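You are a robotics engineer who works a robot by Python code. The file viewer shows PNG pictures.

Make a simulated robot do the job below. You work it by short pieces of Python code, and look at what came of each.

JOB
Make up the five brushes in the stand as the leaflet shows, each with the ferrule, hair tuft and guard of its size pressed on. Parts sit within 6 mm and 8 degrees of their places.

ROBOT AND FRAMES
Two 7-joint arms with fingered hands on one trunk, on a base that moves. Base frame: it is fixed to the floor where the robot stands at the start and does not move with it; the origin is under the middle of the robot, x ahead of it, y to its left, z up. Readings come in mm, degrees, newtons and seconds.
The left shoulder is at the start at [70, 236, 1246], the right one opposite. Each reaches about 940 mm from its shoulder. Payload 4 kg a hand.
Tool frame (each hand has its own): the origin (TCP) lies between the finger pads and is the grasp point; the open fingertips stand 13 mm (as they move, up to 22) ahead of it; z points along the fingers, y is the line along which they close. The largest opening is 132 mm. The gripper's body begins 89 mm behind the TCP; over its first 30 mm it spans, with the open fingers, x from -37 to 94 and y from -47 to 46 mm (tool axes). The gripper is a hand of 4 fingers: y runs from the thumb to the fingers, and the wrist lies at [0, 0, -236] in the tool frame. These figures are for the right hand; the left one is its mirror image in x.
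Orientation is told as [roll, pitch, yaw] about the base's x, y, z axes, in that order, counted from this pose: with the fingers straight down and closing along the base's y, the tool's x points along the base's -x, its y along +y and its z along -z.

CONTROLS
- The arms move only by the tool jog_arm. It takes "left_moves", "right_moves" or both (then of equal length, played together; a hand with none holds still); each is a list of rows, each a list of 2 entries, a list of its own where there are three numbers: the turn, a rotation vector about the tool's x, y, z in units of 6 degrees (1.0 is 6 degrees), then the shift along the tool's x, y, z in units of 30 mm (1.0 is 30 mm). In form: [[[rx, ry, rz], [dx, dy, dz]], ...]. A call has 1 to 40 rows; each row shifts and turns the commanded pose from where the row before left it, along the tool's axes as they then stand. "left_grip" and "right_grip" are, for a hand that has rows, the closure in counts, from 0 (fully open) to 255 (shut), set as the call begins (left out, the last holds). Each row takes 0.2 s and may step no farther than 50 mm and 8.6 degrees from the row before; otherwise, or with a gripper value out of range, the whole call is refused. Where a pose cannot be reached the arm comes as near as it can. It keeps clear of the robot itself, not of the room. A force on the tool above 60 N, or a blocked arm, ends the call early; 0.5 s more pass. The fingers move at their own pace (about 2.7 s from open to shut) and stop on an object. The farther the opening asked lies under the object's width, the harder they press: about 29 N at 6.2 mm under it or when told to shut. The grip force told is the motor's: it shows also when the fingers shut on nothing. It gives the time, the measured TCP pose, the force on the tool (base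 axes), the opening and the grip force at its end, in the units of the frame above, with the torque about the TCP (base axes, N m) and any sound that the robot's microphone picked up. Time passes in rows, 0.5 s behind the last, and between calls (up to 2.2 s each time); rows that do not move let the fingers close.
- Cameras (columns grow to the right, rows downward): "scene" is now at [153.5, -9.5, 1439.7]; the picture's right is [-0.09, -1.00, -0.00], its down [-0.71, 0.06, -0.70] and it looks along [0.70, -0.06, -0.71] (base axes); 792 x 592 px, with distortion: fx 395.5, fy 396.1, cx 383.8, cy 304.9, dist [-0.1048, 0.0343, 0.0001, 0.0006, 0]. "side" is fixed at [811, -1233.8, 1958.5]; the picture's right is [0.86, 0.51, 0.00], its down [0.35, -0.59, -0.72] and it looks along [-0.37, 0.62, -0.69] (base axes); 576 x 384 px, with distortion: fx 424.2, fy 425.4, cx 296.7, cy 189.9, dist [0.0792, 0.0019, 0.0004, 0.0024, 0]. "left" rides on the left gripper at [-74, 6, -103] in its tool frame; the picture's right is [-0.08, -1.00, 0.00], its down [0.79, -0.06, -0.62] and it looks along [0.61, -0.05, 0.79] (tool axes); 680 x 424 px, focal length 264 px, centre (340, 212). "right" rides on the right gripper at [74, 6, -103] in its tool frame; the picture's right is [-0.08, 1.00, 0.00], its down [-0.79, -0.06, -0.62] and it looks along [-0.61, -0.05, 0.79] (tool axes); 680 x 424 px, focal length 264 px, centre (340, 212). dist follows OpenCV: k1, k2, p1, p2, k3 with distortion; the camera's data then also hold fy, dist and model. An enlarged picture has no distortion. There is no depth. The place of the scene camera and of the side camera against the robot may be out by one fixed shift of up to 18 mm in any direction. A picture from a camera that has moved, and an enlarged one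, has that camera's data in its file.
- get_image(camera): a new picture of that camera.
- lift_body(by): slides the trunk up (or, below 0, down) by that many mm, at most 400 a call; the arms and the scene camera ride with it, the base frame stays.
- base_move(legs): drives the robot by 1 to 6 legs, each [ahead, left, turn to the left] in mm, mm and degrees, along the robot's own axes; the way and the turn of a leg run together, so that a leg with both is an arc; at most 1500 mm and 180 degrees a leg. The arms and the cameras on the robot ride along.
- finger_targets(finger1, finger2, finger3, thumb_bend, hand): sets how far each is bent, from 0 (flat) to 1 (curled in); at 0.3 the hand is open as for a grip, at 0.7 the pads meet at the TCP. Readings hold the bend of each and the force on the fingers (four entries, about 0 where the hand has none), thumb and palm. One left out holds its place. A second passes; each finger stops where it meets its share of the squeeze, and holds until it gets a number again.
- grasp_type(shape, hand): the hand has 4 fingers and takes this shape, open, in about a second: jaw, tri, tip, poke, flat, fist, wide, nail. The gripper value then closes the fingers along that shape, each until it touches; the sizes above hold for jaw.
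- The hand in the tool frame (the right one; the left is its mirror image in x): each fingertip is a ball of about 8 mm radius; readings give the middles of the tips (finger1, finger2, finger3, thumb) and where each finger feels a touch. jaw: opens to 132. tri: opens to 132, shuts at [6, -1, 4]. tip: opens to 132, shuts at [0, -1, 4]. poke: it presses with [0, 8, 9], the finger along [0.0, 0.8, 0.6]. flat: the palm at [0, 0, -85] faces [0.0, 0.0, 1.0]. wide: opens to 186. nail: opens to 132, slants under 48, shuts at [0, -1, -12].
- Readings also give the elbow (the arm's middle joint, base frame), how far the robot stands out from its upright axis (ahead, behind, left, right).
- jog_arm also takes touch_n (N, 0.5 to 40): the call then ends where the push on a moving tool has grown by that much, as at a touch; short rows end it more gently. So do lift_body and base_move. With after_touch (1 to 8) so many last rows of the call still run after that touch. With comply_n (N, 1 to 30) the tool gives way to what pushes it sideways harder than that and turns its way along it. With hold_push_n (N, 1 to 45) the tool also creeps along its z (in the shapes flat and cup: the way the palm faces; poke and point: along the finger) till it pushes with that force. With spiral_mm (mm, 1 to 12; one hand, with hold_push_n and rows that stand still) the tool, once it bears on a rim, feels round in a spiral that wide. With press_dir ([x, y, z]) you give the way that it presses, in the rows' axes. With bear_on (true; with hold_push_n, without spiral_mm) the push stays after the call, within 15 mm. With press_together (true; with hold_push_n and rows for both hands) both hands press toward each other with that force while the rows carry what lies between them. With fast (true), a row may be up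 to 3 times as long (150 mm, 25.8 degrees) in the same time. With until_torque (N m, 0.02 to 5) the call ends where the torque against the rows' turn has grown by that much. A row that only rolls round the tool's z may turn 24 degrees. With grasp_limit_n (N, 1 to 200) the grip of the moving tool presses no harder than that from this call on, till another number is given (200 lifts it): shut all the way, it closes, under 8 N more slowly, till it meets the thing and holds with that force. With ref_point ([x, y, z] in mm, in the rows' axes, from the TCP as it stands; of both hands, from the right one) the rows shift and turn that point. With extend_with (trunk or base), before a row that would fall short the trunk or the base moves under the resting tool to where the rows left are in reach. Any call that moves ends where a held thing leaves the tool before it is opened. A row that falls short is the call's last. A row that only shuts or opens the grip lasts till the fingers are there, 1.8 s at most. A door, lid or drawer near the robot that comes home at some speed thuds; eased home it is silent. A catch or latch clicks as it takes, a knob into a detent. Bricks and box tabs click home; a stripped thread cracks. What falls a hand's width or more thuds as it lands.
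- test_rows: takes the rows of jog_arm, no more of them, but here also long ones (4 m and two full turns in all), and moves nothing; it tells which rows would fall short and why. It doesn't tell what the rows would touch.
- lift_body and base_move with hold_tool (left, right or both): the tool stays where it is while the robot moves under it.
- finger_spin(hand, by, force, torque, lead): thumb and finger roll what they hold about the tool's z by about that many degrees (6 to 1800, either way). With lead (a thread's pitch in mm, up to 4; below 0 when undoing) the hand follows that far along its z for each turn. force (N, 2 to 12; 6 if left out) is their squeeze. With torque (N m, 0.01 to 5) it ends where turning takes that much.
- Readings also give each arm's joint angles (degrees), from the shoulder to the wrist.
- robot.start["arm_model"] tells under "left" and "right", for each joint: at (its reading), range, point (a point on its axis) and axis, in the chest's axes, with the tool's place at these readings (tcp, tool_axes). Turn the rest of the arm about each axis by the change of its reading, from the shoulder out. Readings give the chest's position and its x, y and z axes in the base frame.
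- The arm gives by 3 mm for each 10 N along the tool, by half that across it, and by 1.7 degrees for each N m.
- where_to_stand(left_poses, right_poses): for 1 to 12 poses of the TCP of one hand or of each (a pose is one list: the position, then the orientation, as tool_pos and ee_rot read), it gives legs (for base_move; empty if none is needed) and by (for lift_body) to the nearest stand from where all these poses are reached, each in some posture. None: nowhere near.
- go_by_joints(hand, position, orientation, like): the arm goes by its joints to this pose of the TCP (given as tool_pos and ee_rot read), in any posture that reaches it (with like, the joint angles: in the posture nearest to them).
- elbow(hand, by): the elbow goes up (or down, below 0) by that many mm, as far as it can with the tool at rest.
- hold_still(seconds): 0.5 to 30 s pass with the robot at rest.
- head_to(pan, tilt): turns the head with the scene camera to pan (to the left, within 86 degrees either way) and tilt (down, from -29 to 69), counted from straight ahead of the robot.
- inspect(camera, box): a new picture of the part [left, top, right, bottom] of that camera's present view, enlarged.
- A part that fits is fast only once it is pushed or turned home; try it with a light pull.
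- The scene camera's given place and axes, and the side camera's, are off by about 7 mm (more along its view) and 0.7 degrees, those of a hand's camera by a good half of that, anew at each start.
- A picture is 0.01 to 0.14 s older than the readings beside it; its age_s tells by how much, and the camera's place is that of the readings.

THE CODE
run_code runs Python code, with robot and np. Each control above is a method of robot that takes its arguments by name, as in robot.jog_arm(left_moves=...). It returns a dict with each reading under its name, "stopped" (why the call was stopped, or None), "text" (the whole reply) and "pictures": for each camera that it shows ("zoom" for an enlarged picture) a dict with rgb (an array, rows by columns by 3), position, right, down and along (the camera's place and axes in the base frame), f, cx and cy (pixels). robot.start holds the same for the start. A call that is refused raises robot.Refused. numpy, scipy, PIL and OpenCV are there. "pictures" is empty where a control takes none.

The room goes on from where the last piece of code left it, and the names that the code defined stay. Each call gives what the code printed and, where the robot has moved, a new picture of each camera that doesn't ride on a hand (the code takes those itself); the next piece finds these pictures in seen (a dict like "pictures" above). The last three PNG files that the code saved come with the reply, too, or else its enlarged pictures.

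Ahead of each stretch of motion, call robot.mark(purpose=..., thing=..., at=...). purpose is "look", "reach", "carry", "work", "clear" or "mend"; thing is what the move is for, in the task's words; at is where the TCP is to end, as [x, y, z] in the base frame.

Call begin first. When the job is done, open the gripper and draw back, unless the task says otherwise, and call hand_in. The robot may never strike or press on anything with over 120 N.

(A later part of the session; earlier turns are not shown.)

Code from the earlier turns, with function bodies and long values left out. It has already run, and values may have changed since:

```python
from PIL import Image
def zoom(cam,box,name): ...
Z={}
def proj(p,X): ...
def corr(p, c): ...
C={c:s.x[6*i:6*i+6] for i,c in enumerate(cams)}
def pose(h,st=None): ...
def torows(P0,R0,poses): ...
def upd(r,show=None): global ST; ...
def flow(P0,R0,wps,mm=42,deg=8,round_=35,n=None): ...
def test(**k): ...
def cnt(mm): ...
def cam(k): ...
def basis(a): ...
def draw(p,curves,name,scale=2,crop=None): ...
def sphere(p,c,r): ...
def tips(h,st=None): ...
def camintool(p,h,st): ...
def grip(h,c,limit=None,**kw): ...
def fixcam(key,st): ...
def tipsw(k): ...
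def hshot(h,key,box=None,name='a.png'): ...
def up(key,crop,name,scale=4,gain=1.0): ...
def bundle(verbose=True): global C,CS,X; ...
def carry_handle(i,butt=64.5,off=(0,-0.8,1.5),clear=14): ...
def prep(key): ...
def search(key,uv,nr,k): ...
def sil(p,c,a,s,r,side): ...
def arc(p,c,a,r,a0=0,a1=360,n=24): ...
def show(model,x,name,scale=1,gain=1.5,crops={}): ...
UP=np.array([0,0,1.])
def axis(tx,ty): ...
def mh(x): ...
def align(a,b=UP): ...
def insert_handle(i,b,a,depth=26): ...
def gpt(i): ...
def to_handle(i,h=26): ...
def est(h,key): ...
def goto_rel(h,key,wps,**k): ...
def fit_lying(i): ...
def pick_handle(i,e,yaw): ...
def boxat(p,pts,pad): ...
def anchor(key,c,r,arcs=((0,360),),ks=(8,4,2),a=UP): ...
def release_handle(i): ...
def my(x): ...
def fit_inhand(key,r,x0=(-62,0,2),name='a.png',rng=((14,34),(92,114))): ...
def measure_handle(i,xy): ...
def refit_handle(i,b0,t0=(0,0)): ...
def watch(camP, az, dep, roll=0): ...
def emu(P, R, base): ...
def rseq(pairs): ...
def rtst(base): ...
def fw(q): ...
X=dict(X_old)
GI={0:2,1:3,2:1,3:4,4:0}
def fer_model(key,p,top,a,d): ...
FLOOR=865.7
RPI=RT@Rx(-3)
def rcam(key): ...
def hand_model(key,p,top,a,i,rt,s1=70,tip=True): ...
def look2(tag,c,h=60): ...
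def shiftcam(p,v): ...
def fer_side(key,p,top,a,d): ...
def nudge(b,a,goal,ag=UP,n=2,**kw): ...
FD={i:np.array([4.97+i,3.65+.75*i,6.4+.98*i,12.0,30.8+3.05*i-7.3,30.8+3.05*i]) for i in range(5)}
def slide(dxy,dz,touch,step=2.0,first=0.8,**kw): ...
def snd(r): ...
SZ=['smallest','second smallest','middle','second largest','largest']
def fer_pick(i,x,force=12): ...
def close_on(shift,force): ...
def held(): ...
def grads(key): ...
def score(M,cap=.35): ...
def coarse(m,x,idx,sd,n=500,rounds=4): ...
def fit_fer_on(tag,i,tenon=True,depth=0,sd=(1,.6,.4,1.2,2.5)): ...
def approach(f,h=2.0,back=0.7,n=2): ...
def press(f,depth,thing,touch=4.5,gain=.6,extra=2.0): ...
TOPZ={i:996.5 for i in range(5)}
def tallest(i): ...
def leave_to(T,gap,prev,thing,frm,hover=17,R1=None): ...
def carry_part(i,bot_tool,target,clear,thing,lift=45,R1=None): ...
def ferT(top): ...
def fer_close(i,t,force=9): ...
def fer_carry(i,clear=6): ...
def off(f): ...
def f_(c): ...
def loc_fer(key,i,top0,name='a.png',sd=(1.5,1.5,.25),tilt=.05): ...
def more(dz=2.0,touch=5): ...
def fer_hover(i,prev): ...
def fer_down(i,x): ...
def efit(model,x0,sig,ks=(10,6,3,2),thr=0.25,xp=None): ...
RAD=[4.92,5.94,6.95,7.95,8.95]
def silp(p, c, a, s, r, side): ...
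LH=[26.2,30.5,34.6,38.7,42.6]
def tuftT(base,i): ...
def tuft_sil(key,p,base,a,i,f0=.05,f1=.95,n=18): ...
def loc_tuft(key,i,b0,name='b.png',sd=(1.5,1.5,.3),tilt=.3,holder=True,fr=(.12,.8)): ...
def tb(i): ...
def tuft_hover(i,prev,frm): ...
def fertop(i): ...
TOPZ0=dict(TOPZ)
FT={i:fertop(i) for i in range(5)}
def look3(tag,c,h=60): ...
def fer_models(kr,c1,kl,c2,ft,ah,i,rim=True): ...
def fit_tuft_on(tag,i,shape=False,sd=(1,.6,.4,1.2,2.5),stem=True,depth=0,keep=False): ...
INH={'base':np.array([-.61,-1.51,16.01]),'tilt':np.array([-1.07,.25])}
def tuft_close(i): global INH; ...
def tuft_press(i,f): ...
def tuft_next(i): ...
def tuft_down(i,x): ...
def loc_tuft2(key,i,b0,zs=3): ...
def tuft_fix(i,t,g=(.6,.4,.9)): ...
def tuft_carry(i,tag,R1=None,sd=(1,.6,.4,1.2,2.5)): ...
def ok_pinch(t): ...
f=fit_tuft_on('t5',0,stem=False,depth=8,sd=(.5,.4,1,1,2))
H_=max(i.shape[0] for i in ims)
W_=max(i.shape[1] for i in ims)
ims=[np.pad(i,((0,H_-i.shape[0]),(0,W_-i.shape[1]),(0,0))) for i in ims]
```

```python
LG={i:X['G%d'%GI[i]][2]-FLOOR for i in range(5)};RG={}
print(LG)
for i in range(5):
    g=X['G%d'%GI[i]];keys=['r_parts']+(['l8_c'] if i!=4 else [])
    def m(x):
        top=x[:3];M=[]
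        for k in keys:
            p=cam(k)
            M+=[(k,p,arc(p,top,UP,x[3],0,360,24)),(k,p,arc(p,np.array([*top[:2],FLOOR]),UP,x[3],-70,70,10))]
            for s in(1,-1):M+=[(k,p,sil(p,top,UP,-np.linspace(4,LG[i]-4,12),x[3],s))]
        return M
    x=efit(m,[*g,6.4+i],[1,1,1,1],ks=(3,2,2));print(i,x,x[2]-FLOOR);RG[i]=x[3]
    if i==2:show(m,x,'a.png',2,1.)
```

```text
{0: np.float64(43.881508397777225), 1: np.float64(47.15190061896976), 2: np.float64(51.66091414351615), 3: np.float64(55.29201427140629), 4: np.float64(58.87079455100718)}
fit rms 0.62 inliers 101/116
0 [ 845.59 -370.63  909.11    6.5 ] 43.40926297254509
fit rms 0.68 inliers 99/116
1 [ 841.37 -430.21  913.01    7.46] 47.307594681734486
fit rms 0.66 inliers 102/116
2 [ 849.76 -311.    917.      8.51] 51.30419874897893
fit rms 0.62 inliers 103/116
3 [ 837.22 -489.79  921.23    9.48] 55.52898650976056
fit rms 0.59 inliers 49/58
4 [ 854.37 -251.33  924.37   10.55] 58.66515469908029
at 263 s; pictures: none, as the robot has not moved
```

```python
print({k:np.round(v,1) for k,v in X.items()})
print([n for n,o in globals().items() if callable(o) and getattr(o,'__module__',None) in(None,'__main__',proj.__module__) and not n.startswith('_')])
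Z['s9']=zoom('scene',[280,130,440,330],'a.png');Z['d9']=zoom('side',[440,110,576,300],'b.png')
```

```text
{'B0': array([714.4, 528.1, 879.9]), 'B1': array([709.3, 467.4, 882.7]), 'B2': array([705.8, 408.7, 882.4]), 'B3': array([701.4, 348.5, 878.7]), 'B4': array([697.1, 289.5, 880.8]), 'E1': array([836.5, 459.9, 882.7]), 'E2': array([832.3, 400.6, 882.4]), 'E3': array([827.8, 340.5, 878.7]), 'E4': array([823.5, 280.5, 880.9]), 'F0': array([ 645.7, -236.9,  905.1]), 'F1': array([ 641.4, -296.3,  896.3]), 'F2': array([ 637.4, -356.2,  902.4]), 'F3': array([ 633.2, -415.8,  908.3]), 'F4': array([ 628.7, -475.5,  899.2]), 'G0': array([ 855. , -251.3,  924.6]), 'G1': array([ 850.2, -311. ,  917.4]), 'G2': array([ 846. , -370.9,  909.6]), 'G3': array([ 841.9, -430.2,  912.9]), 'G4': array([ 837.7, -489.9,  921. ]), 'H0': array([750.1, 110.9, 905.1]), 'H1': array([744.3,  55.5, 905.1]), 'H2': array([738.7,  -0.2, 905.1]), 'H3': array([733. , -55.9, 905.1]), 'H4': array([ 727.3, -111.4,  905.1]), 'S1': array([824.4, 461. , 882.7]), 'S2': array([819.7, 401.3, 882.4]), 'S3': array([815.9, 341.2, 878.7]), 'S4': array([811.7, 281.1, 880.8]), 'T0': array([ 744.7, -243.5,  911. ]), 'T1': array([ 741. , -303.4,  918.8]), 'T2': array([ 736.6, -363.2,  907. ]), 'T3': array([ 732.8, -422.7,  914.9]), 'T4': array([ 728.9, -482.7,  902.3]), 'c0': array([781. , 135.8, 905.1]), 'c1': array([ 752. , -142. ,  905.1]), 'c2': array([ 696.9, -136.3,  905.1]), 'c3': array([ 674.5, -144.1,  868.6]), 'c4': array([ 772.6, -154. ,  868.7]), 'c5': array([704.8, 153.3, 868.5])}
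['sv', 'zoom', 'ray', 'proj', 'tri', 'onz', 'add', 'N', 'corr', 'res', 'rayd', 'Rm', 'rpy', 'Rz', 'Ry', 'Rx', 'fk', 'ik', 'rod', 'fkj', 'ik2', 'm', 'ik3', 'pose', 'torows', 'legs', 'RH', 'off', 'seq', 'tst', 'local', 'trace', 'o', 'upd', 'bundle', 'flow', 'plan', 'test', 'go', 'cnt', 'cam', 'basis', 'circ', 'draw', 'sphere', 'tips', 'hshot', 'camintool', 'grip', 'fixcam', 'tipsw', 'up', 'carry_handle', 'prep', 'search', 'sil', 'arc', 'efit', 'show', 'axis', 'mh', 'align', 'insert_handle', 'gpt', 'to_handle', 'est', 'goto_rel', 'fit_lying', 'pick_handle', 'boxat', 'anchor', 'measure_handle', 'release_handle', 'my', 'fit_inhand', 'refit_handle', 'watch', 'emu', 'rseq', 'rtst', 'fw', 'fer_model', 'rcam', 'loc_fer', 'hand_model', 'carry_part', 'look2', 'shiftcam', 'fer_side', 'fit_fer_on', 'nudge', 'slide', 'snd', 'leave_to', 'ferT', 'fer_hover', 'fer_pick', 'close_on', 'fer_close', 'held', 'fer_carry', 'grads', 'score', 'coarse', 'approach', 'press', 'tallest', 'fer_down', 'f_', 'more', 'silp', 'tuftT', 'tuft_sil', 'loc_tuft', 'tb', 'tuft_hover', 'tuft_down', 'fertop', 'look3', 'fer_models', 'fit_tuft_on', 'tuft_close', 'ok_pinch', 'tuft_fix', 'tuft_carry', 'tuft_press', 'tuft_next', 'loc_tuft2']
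at 263 s; pictures: a.png, b.png
```

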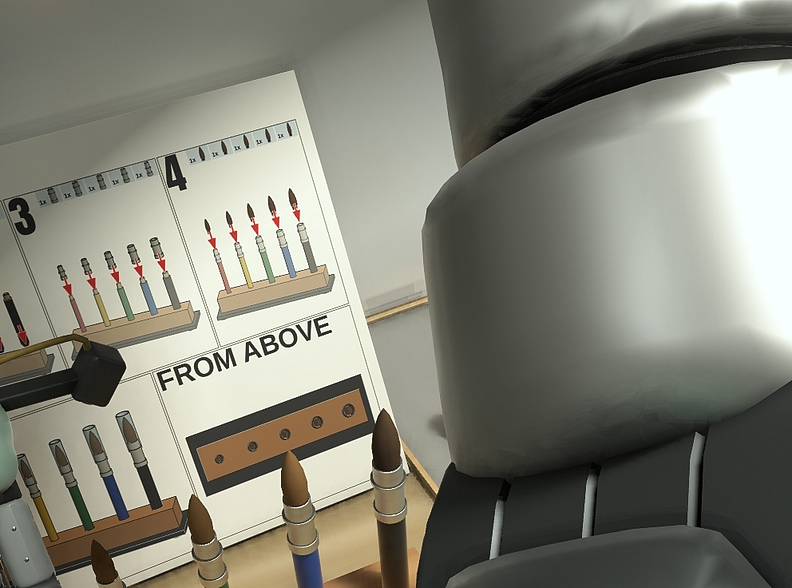

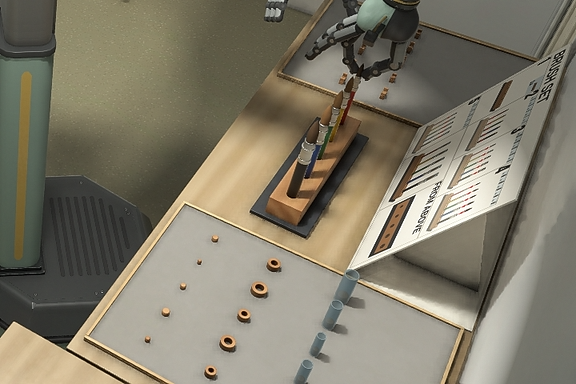

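```python
ps=corr(Z['s9'],C['s']);pd=corr(Z['d9'],C['d'])
def rd(p,u,v):d=p['along']+p['right']*(u-p['cx'])/p['f']+p['down']*(v-p['cy'])/p['f'];return p['position'],d/np.linalg.norm(d)
def tri2(L):
    A=sum(np.eye(3)-np.outer(d,d) for o,d in L);b=sum((np.eye(3)-np.outer(d,d))@o for o,d in L);x=np.linalg.solve(A,b)
    return x,[np.linalg.norm(np.cross(x-o,d)) for o,d in L]
print(tri2([rd(ps,294,71),rd(pd,518,203)]),tri2([rd(ps,409,474),rd(pd,347,271)]))
```

```text
(array([1001.85, -206.12, 1119.83]), [np.float64(0.4037226214373749), np.float64(0.40372262143735255)]) (array([ 847.45, -191.1 ,  864.68]), [np.float64(1.4953622115415868), np.float64(1.4953622115416003)])
at 263 s; pictures: none, as the robot has not moved
```

```python
RG={i:6.5+i for i in range(5)};LG={0:43.3,1:47.3,2:51.3,3:55.3,4:59.0};GD={i:15+i for i in range(5)}
GT={0:[845.6,-370.6],1:[841.4,-430.2],2:[849.8,-311.0],3:[837.2,-489.8],4:[854.4,-251.3]}
def gt(i):return np.array([*GT[i],FLOOR+LG[i]])
PP=np.array([-.7,-.3,4.4])
def guardT(top,i,R=None):return np.array(top)-[0,0,GD[i]]-(RPI if R is None else R)@PP
def guard_model(key,p,top,a,i,s0=3,s1=None,bottom=True):
    M=[(key,p,arc(p,top,a,RG[i]-.1,-180,180,36))]
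    for s in(1,-1):M+=[(key,p,sil(p,top,a,-np.linspace(s0,s1 or LG[i]-3,16),RG[i],s))]
    if bottom:M+=[(key,p,arc(p,top-LG[i]*a,a,RG[i],-70,70,14))]
    return M
def loc_guard(key,i,t0,sd=(1.5,1.5,.3),tilt=.3,s0=3):
    p=rcam(key)
    m=lambda x:guard_model(key,p,x[:3],axis(*x[3:5]),i,s0)
    x=coarse(m,[*t0,0,0],[0,1,2,3,4],[*sd,tilt,tilt])
    x=efit(m,x,[1,1,.4,max(tilt,.3),max(tilt,.3)],ks=(4,3,2));show(m,x,'b.png',2,1.3,{key:[200,0,480,424]})
    P,R=est('right',key);t=R.T@(x[:3]-GD[i]*axis(*x[3:5])-P);print(key,'top',x,'pinch point in tool',t);return x,t
GBOX=[262,130,418,285]
def guard_hover(i,prev,frm):
    r=leave_to(guardT(gt(i),i),2*RG[i]+21,prev,SZ[i]+' guard',frm,hover=15)
    hshot('right','rg0_a',[262,115,418,270]);return loc_guard('rg0_a',i,gt(i)+[0,.7,0],sd=(2,2,.3))
x,t=guard_hover(4,'smallest hair tuft',0)
```

```text
right t 268.9 pos [854.9, -249.5, 924.3] rot [3.1, -0.3, 86.4] F [-0.6, -0.2, -0.3] T [0.0, -0.03, -0.02] gap 42.5 grip 0.1 
  tips [[23.6, 101.1, -10.2], [-1.4, 29.1, 5.4], [-22.5, 101.8, -12.1], [0.2, -31.2, 1.9]] ff [0.0, 0.0, 0.1, 0.0, 0.0, 0.0] 
  q [-12.5, 106.9, -28.3, 85.1, -52.2, 21.6, -53.1]
fit rms 0.88 inliers 56/82
rg0_a top [ 854.99 -251.16  924.97   -0.34   -0.18] pinch point in tool [ 1.81 -1.22 17.44]
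at 269 s; pictures: scene, side, a.png, b.png
```

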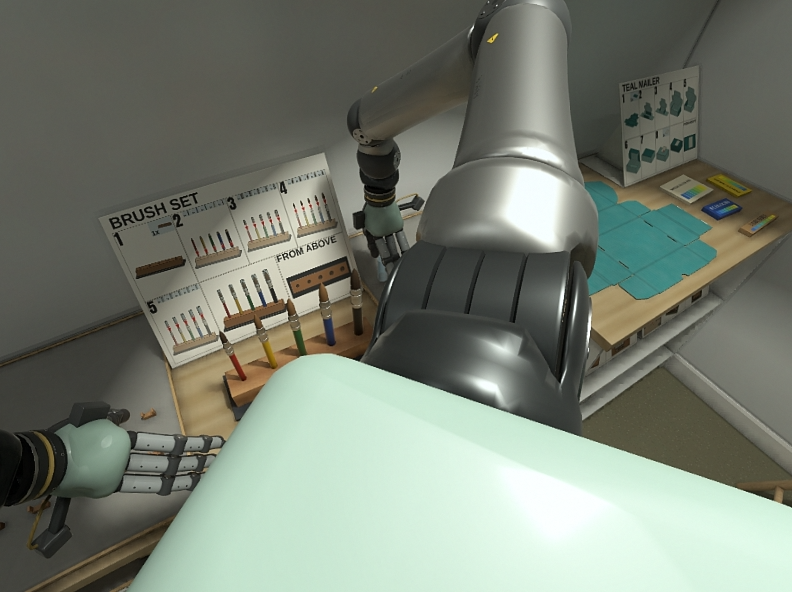

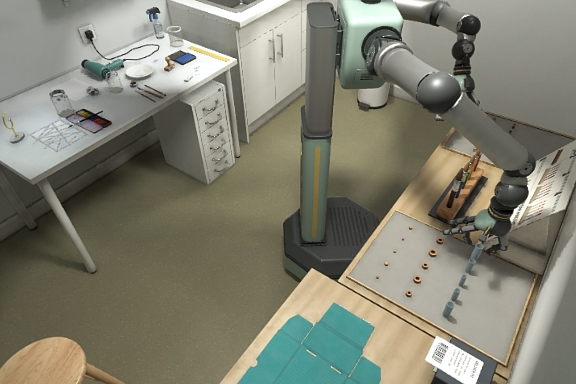

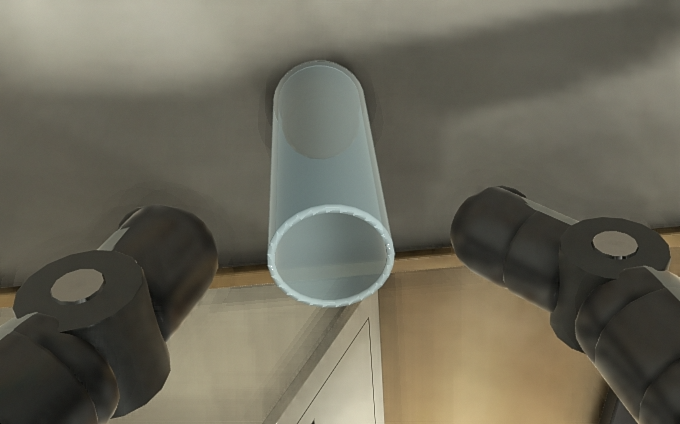

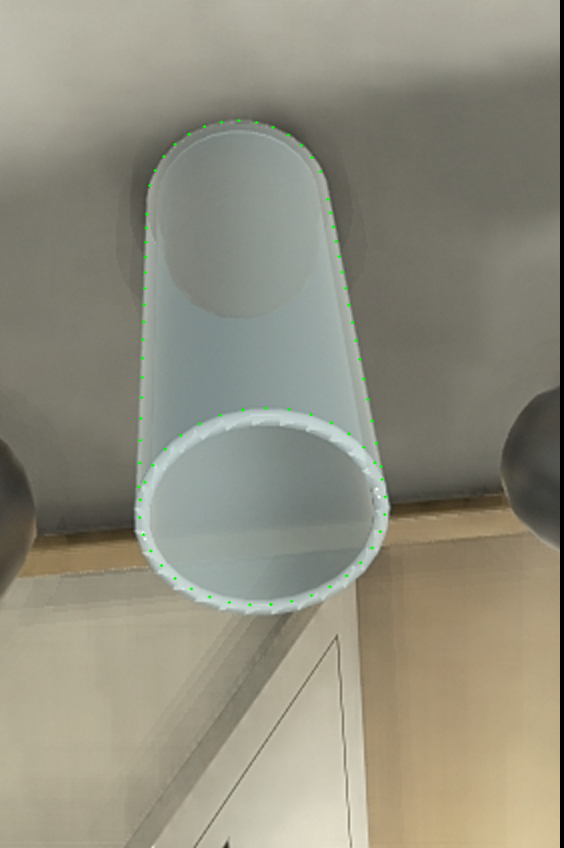

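```python
key='rg0_a';p=rcam(key)
def m(x):
    b=np.array([x[0],x[1],x[2]]);top=b+[0,0,x[3]]
    M=[(key,p,arc(p,top,UP,x[4],-180,180,48)),(key,p,arc(p,top,UP,x[5],-180,180,48)),(key,p,arc(p,b,UP,x[4],-70,70,14))]
    for s in(1,-1):M+=[(key,p,sil(p,top,UP,-np.linspace(3,56,16),x[4],s))]
    return M
y=efit(m,[855,-250.6,FLOOR,59,10.75,9.3],[2,2,.3,2,1,1],ks=(3,2,2));print(y);show(m,y,'b.png',3,1.,{key:[240,40,420,330]})
```

```text
fit rms 0.50 inliers 136/142
[ 855.15 -250.57  865.7    59.23   10.76    9.49]
at 269 s; pictures: b.png
```

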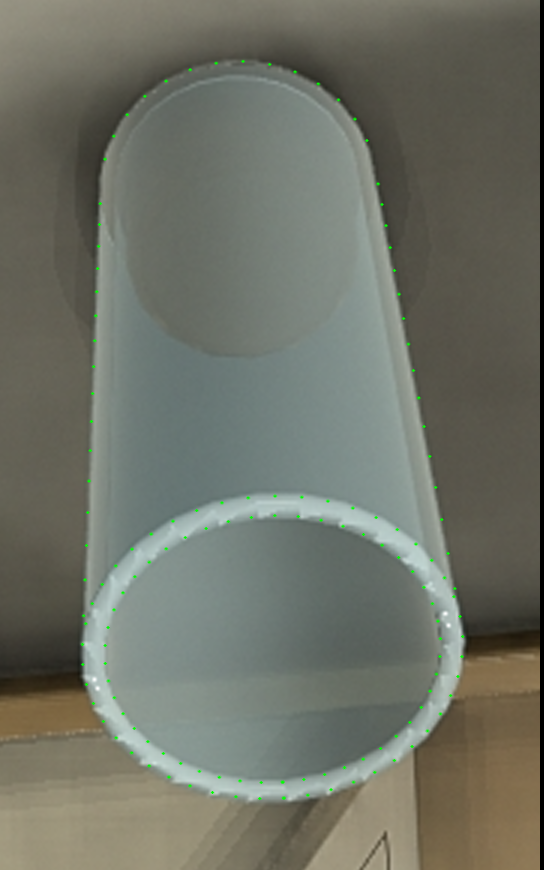

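```python
RG={i:6.65+i for i in range(5)};RI={i:5.42+i for i in range(5)};LG={0:43.4,1:47.4,2:51.4,3:55.4,4:59.3}
def guard_model(key,p,top,a,i,s0=3,s1=None,bottom=True):
    M=[(key,p,arc(p,top,a,RG[i]+.05,-180,180,40)),(key,p,arc(p,top,a,RI[i]+.05,-180,180,40))]
    for s in(1,-1):M+=[(key,p,sil(p,top,a,-np.linspace(s0,s1 or LG[i]-3,16),RG[i],s))]
    if bottom:M+=[(key,p,arc(p,top-LG[i]*a,a,RG[i],-70,70,14))]
    return M
x,t=loc_guard('rg0_a',4,[855.15,-250.57,925.],sd=(.3,.3,.1),tilt=.1)
def guard_down(i,x):
    P,R=est('right','rg0_a');e=guardT(x[:3],i,R)-P;print(e)
    e[:2]-=np.sign(e[:2])*np.minimum(np.abs(e[:2]),.3)
    goto_rel('right','rg0_a',[(P+e,R)],mm=8,right_grip=cnt(2*RG[i]+14))
    hshot('right','rg1_a',GBOX);return loc_guard('rg1_a',i,gt(i)+[0,.9,0],sd=(1.3,1.3,.3))
def ok_guard(t):return abs(t[0]-PP[0])<.95 and abs(t[1]-PP[1])<1.5 and abs(t[2]-PP[2])<5
def guard_close(i,x,lim=9):
    global INH
    r=grip('right',255,lim);print(r.get('right_touch'))
    hshot('right','rg2_a',GBOX)
    x,t=loc_guard('rg2_a',i,x[:3],sd=(1.2,1.2,.3),tilt=1.2)
    P,R=est('right','rg2_a');INH={'top':R.T@(x[:3]-P),'tilt':x[3:5].copy()};return x,t
x,t=guard_down(4,x)
if ok_guard(t):x,t=guard_close(4,x)
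```

```text
fit rms 0.43 inliers 120/126
rg0_a top [ 855.11 -250.78  925.19   -0.13    0.  ] pinch point in tool [ 1.49 -1.24 17.22]
[  0.07  -2.15 -12.86]
right t 270.1 pos [857.9, -252.3, 911.9] rot [3.1, -0.3, 86.4] F [0.0, 0.1, -0.3] T [0.02, 0.02, 0.01] gap 33.8 grip 0.1 
  tips [[22.3, 99.3, -10.1], [-0.1, 25.3, 4.0], [-23.0, 103.3, -11.8], [-0.4, -27.0, 3.7]] ff [0.0, 0.0, 0.1, 0.1, 0.0, 0.0] 
  q [-15.6, 105.2, -25.5, 83.2, -52.3, 20.9, -54.2]
fit rms 0.57 inliers 116/126
rg1_a top [ 854.94 -250.98  925.42   -0.14    0.25] pinch point in tool [-0.58  1.91  5.49]
at 270 s; pictures: scene, side, a.png, b.png
```

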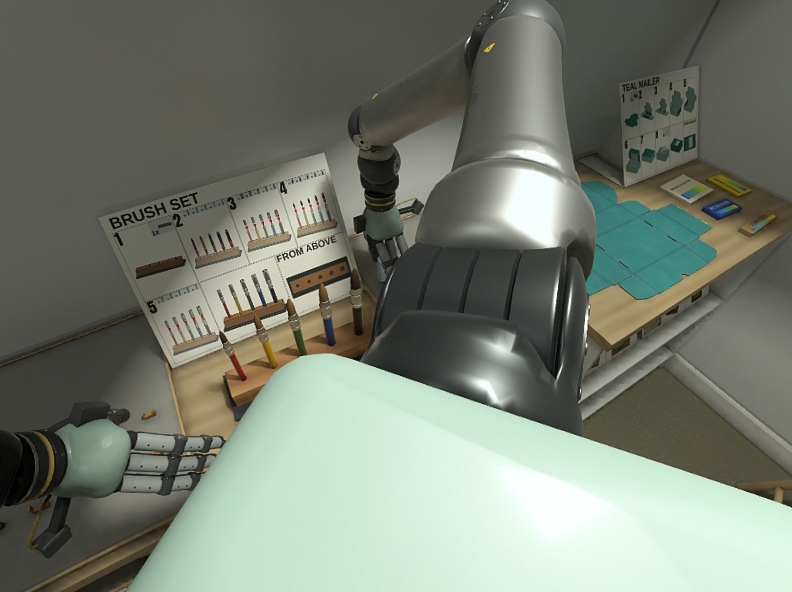

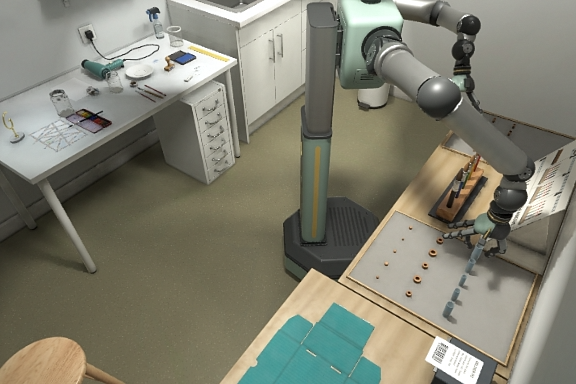

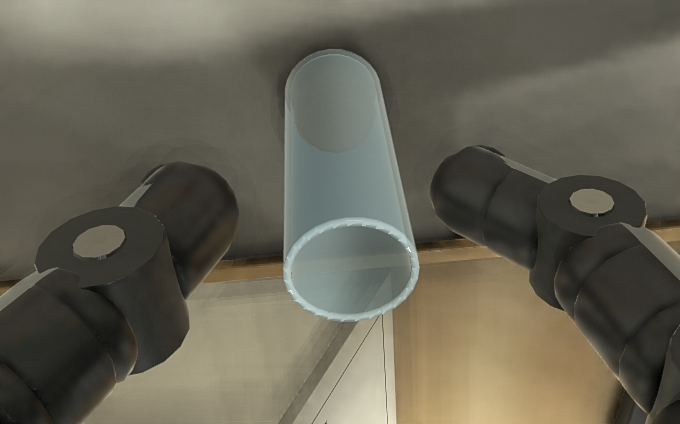

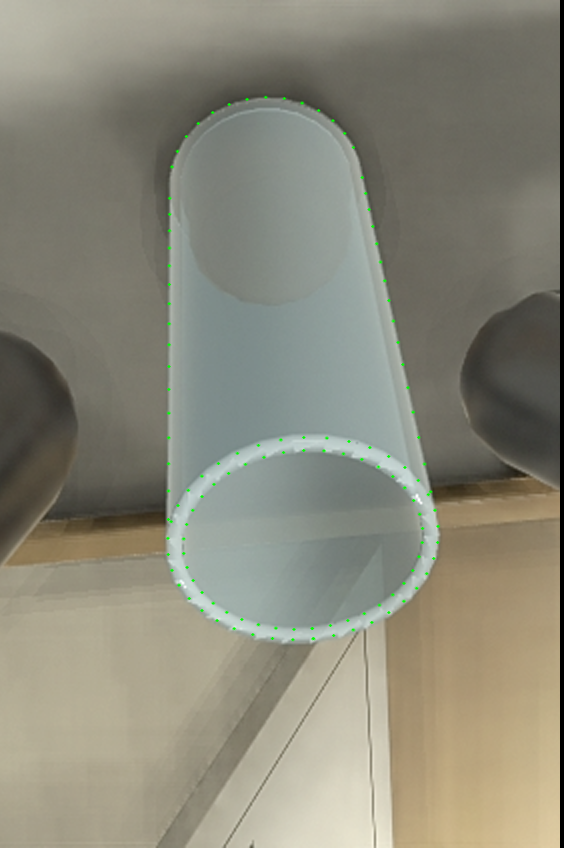

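```python
PP=np.array([-.7,-.6,4.4])
def guard_fix(i,t,g=(.6,.55,.3)):
    e=(t-PP)*np.array(g)
    upd(robot.jog_arm(right_moves=[[[0,0,0],(e/30).tolist()]],right_grip=cnt(2*RG[i]+8)),['right'])
    hshot('right','rg1_a',GBOX);return loc_guard('rg1_a',i,gt(i)+[0,.9,0],sd=(1.3,1.3,.3))
x,t=guard_fix(4,t)
if ok_guard(t):x,t=guard_close(4,x)
```

```text
right t 270.8 pos [854.8, -252.1, 910.8] rot [3.1, -0.3, 86.4] F [0.4, -0.5, 0.2] T [-0.02, -0.01, 0.01] gap 28.7 grip 0.0 
  tips [[22.3, 99.3, -10.1], [0.5, 19.4, 4.6], [-23.2, 100.8, -11.1], [0.4, -23.5, 3.3]] ff [0.1, 0.0, 0.1, 0.0, 0.0, 0.0] 
  q [-15.1, 105.3, -26.2, 83.6, -52.0, 20.8, -54.0]
fit rms 0.50 inliers 119/126
rg1_a top [ 854.46 -250.3   925.44   -0.18   -0.07] pinch point in tool [-0.45  0.47  4.54]
right t 272.3 pos [855.0, -252.1, 910.8] rot [3.1, -0.3, 86.4] F [0.2, -0.2, -0.9] T [0.0, -0.03, -0.01] gap 20.3 grip 8.9 
  tips [[23.1, 91.1, -2.3], [1.2, 16.1, 4.3], [-22.7, 91.1, -2.4], [0.4, -18.8, 2.3]] ff [0.0, 7.6, 0.1, 0.1, 7.7, 0.0] 
  q [-15.1, 105.3, -26.2, 83.6, -52.0, 20.8, -54.0]
[None, [-1.1, 11.2, 3.6], None, [0.2, -12.1, 3.3]]
fit rms 0.68 inliers 103/126
rg2_a top [ 856.02 -249.51  925.83    1.55    0.09] pinch point in tool [-1.25 -0.35  4.06]
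at 272 s; pictures: scene, side, a.png, b.png
```

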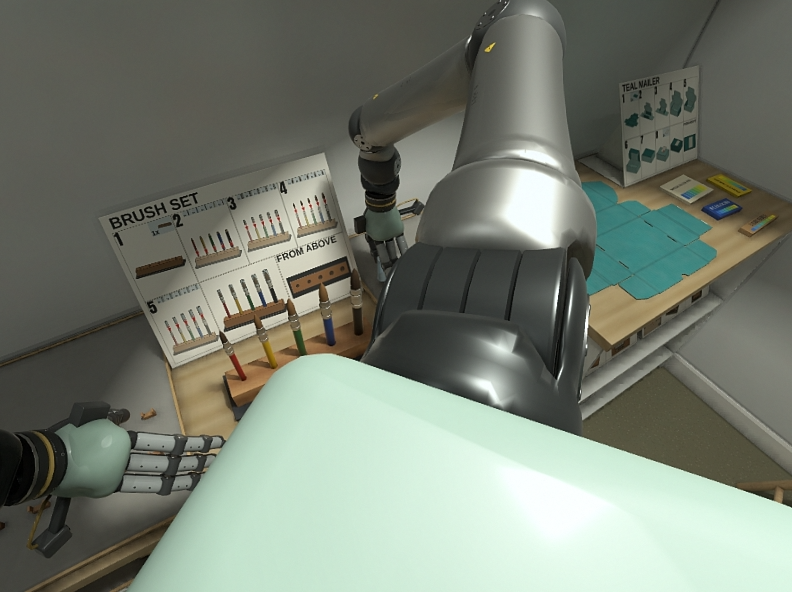

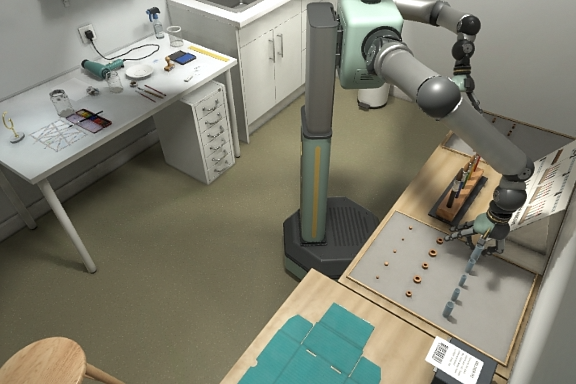

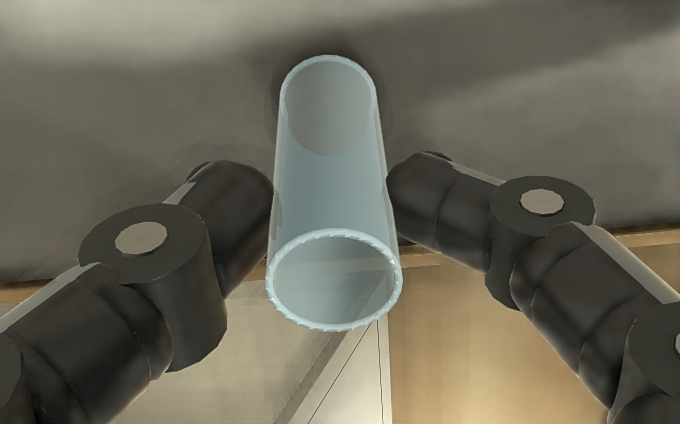

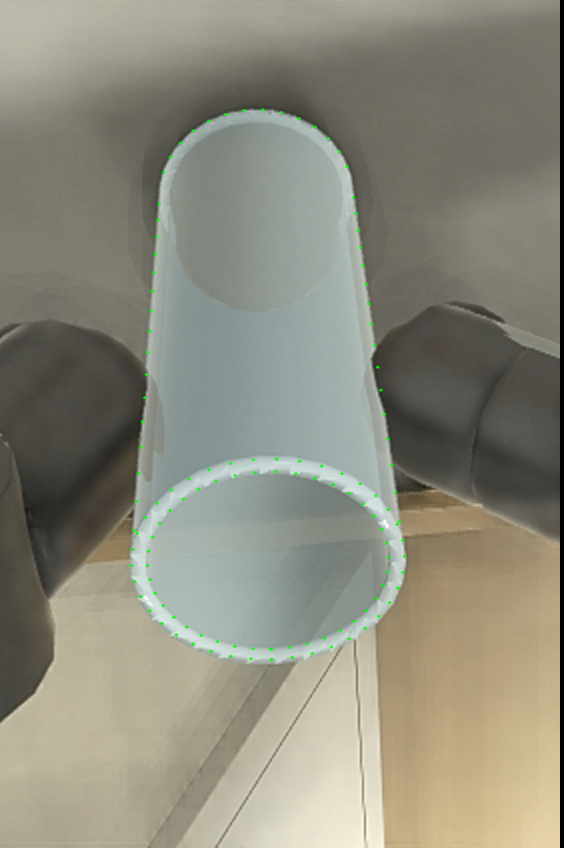

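```python
def look4(tag,i,h):
    c=FT[i]
    hshot('right','r%s_b'%tag,[280,165,400,275],'c.png');hshot('right','r%s_a'%tag,[275,85,405,215],'a.png')
    pl=hshot('left','l%s'%tag,None,'b.png');hshot('left','l%s_a'%tag,boxat(pl,[c-[0,0,26],c+[0,0,h]],3),'b.png')
    Image.fromarray(Z['l%s_a'%tag]['rgb'][::-1,::-1]).save('b.png')
def tip(i):
    H=X['H%d'%i];ah=FT[i]-(H-[0,0,14]);ah/=np.linalg.norm(ah);return FT[i]+ah*LH[i]
def guard_carry(i,tag,k=.7):
    a=RPI.T@axis(*INH['tilt']);bot=INH['top']-LG[i]*a
    R1=align(axis(*(INH['tilt']*k)))@RPI
    r=carry_part(i,bot,tip(i),5,SZ[i]+' guard',R1=R1);assert held()
    look4(tag,i,LH[i]+LG[i]+12)
for i in range(5):FT[i]=np.array([*(.5*FT[i][:2]+.5*X['H%d'%i][:2]),FT[i][2]])
guard_carry(4,'g3')
```

```text
right t 275.2 pos [725.7, -112.2, 1118.5] rot [1.8, -0.1, 85.9] F [0.6, 0.7, -0.4] T [0.03, 0.02, -0.02] gap 19.1 grip 3.3 
  tips [[23.2, 86.0, 0.7], [0.0, 17.4, 5.6], [-23.4, 85.3, -0.1], [0.4, -18.8, 2.3]] ff [0.0, 3.4, 0.0, 0.1, 3.5, 0.0] 
  q [21.6, 130.4, -29.0, 129.5, -63.9, 28.4, -23.9]
at 275 s; pictures: scene, side, c.png, a.png, b.png
```

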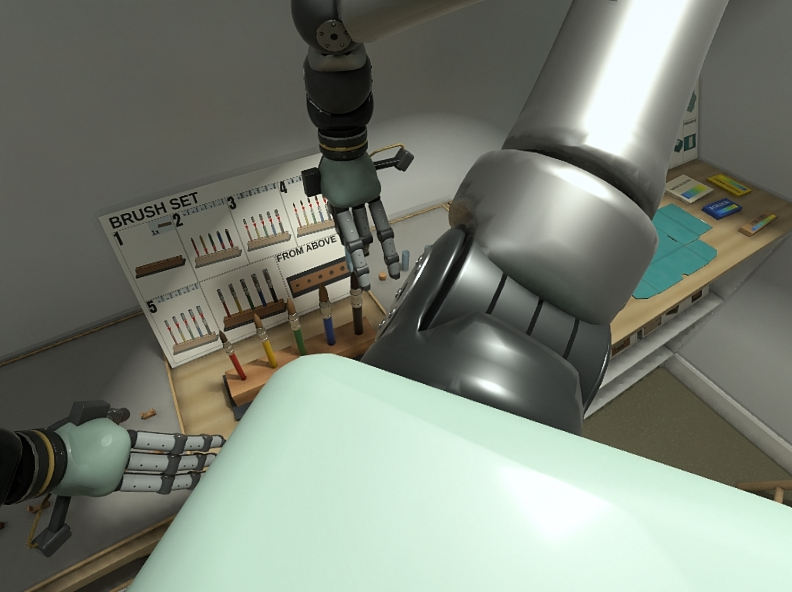

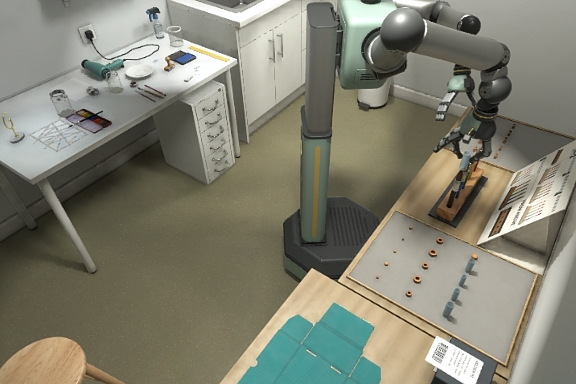

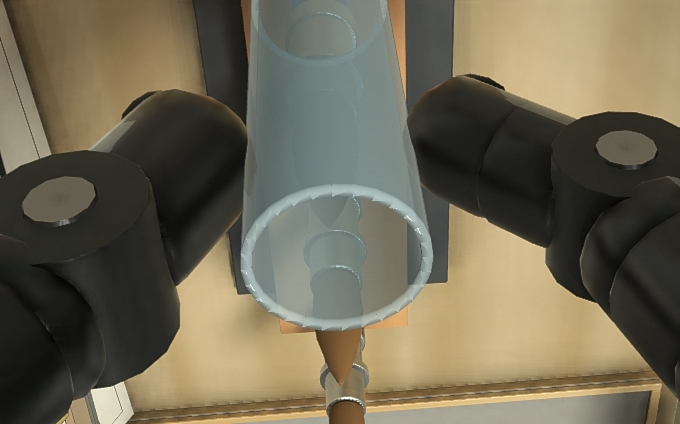

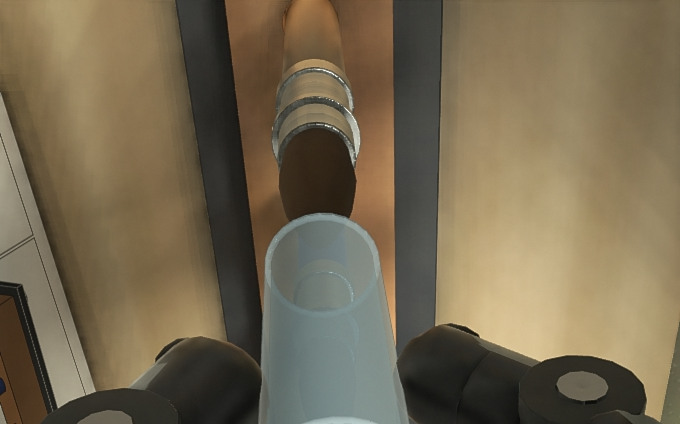

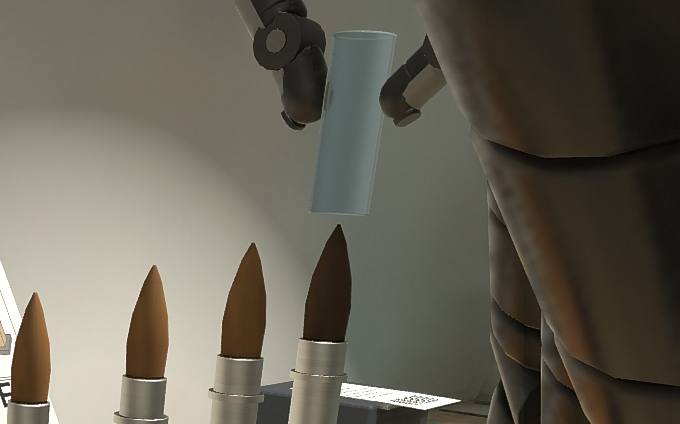

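```python
def fit_guard_on(tag,i,sd=(1,.6,.4,1.5,2.5),keep=False,gap=50):
    """gap: expected height of the guard's lower rim above the ferrule top"""
    kr,kb,kl='r%s_a'%tag,'r%s_b'%tag,'l%s_a'%tag;cr=rcam(kr);cb=dict(rcam(kb));cl=corr(Z[kl],C['l']+CS['lw0']);H=X['H%d'%i];d=FD[i]
    for k in('position','right','down','along'):cb[k]=cr[k]
    P,R=est('right',kr)
    def m(x,part=1,fer=1,left=1):
        ft=x[:3];ah=ft-(H-[0,0,14]);ah/=np.linalg.norm(ah)
        top=P+x[8:11]+R@x[3:6];a=R@RPI.T@axis(*x[6:8]);b=top-LG[i]*a
        c1=shiftcam(cr,x[8:11]);c3=shiftcam(cb,x[8:11]);c2=shiftcam(cl,cl['right']*x[11]+cl['down']*x[12]);M=[]
        if fer:
            for s in(1,-1):M+=[(kr,c1,sil(c1,ft,ah,-np.linspace(d[5]+22,ft[2]-930,10),RAD[i],s))]
            M+=[(kr,c1,arc(c1,ft-d[4]*ah,ah,d[2],-70,70,16)),(kr,c1,arc(c1,ft-d[5]*ah,ah,d[2],-65,65,12))]
            if gap>-8:M+=[(kr,c1,arc(c1,ft-d[3]*ah,ah,d[2],-75,75,14)),(kr,c1,arc(c1,ft-d[4]*ah,ah,d[0],-60,60,10))]
            if gap>15:M+=[(kr,c1,arc(c1,ft,ah,d[0]-.15,-70,70,14)),(kr,c1,arc(c1,ft-d[3]*ah,ah,d[0],-60,60,12))]
            for s in(1,-1):
                M+=[(kl,c2,sil(c2,ft,ah,-np.linspace(d[3]+4.5,d[4]-3,6),d[0],s))]
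                if gap>-3:M+=[(kl,c2,sil(c2,ft,ah,-np.linspace(max(1.5,1.5-gap),9.5,6),d[0],s))]
            if gap>-8:M+=[(kl,c2,arc(c2,ft-d[3]*ah,ah,d[2],-70,70,10))]
            if gap>LH[i]:M+=tuft_sil(kl,c2,ft,ah,i,.03,.9,16)+[(kl,c2,arc(c2,ft,ah,d[0],-70,70,8))]
        if part:
            M+=[(kb,c3,arc(c3,top,a,RG[i]+.05,-180,180,40)),(kb,c3,arc(c3,top,a,RI[i]+.05,-180,180,40)),(kr,c1,arc(c1,b,a,RG[i],-80,80,18))]
            for s in(1,-1):M+=[(kr,c1,sil(c1,top,a,-np.linspace(GD[i]+9,LG[i]-2,10),RG[i],s))]
            if left:
                for s in(1,-1):M+=[(kl,c2,sil(c2,top,a,-np.r_[np.linspace(1.5,GD[i]-9,3),np.linspace(GD[i]+10,LG[i]-1.5,10)],RG[i],s))]
                M+=[(kl,c2,arc(c2,b,a,RG[i]-.3,-65,65,10))] if b[2]<cl['position'][2] else [(kl,c2,arc(c2,b,a,RG[i]-.3,115,245,10))]
                M+=[(kl,c2,arc(c2,top,a,RG[i]-.3,-65,65,10))]
        return M
    sg=[1.2,1.2,.2]+([.1,.1,.1,.2,.2] if keep else [.7,.7,.7,2,2])+[1,1,.7,.7,.7]
    x=np.array([*FT[i],*INH['top'],*INH['tilt'],.1,-1.2,.7,0,-.4])
    x=coarse(lambda x:m(x,0,1),x,[0,1,8,9,10,11,12],[1,1,.8,.8,.5,.4,.4])
    x=efit(lambda x:m(x,0),x,sg,ks=(5,3))
    if not keep:x=coarse(lambda x:m(x,1,0,0),x,[3,4,5,6,7],sd)
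    x=efit(m,x,sg,ks=(4,3,2))
    show(m,x,'a.png',2,1.3,{kr:[220,0,440,424],kb:[220,0,450,424],kl:[230,0,450,424]})
    ah=x[:3]-(H-[0,0,14]);ah/=np.linalg.norm(ah);a=R@RPI.T@axis(*x[6:8]);b=P+x[8:11]+R@x[3:6]-LG[i]*a
    INH['top']=x[3:6];INH['tilt']=x[6:8];FT[i]=np.array([x[0],x[1],FT[i][2]])
    print('ferrule top',x[:3],'lean',np.degrees(ah[:2]),'| guard rim - top',b-x[:3],'tilt',np.degrees(a[:2]),'| in tool',x[3:8],'cam',x[8:13])
    o=pose('right')[0]-P-x[8:11]
    return dict(b=b+o,a=a,t=x[:3]+o,at=ah)
print(cl_z:=Z['lg3_a']['position'])
f=fit_guard_on('g3',4);print(off(f))
```

```text
[ 561.19  324.79 1076.06]
fit rms 0.77 inliers 142/172
fit rms 0.64 inliers 283/336
ferrule top [ 727.18 -112.21 1027.54] lean [-0.05 -0.34] | guard rim - top [-0.32  2.03 46.31] tilt [-1.03 -0.07] | in tool [ -1.15   0.78 -14.74   0.17  -0.04] cam [ 0.14 -0.25  0.22  1.14 -0.02]
2.0517003861966416
at 275 s; pictures: a.png
```

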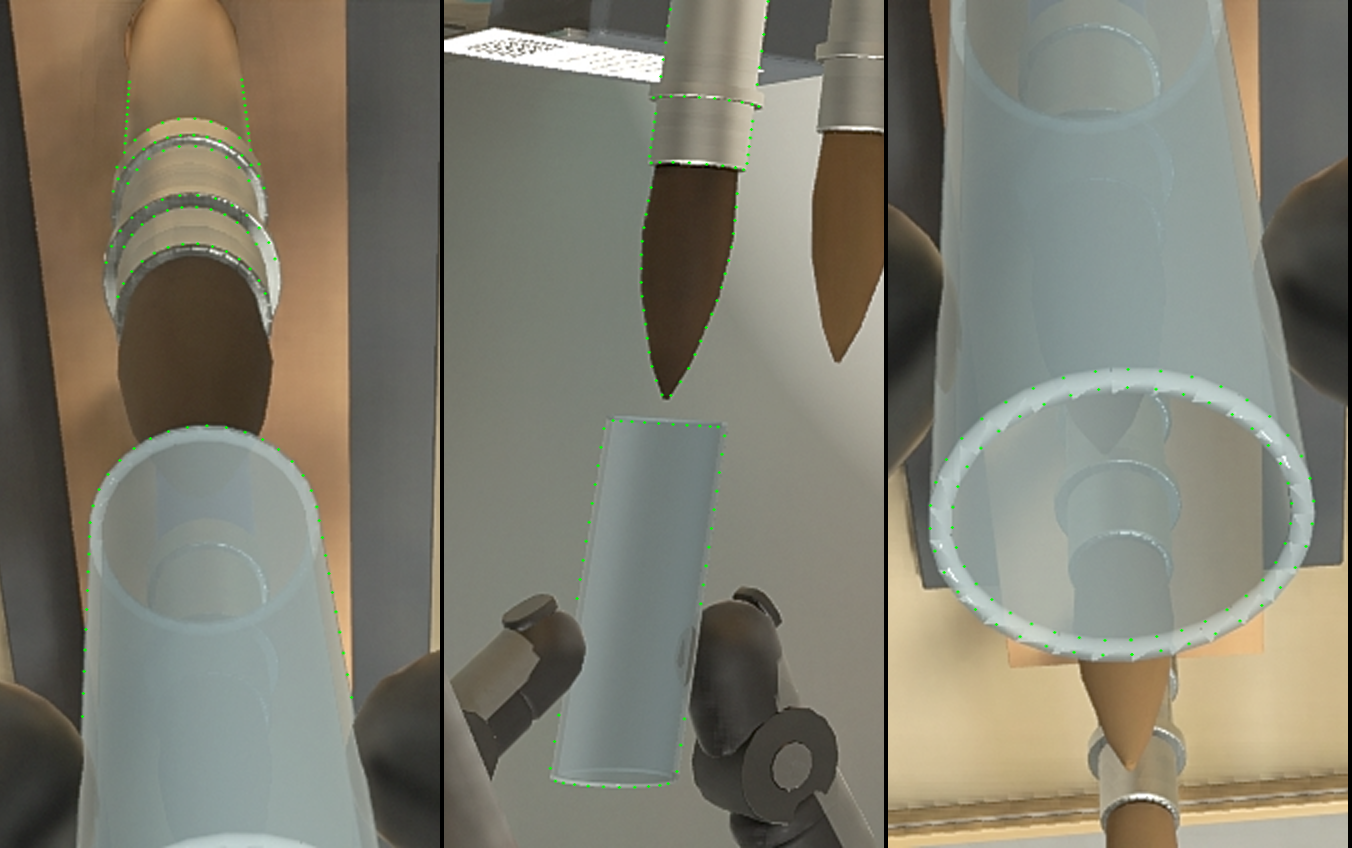

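```python
def guard_over(i,f,h=3.5,g=.75):
    P,R=pose('right');Q=align(f['a'],UP) if np.degrees(np.arccos(min(1,f['a']@UP)))>.5 else np.eye(3)
    b=f['b'];e=(f['t']-b)*[g,g,0];H0=b[2]-f['t'][2]
    w=lambda z:(np.array([b[0]+e[0],b[1]+e[1],f['t'][2]+z])+Q@(P-b),Q@R)
    robot.mark(purpose='carry',thing=SZ[i]+' guard',at=(w(-12)[0]).tolist())
    rows=torows(P,R,flow(P,R,[w(H0-12),w(h)],mm=5,round_=6));assert test(right_moves=rows)
    return upd(robot.jog_arm(right_moves=rows,touch_n=3),['right'])
r=guard_over(4,f)
look4('g4',4,LG[4]+12);f=fit_guard_on('g4',4,sd=(.3,.3,.3,.7,1.2),gap=3);print(off(f))
```

```text
right t 277.8 pos [729.8, -113.8, 1077.5] rot [2.6, 0.2, 85.9] F [0.3, 0.5, 0.0] T [0.01, -0.06, -0.03] gap 19.1 grip 4.1 
  tips [[23.2, 86.0, 0.7], [0.0, 17.4, 5.6], [-23.4, 85.3, -0.1], [0.4, -18.8, 2.3]] ff [0.1, 3.4, 0.0, 0.0, 3.4, 0.0] 
  q [18.6, 126.1, -32.3, 128.5, -62.0, 22.8, -24.3]
fit rms 0.82 inliers 78/106
fit rms 0.67 inliers 214/270
ferrule top [ 728.45 -113.22 1027.54] lean [ 0.48 -0.76] | guard rim - top [ 0.95 -0.56  5.27] tilt [-0.14 -0.16] | in tool [ -1.14   0.78 -14.75   0.19  -0.36] cam [ 0.16 -1.24  0.94  0.61  0.16]
1.1080613946362663
at 278 s; pictures: scene, side, c.png, b.png, a.png
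```

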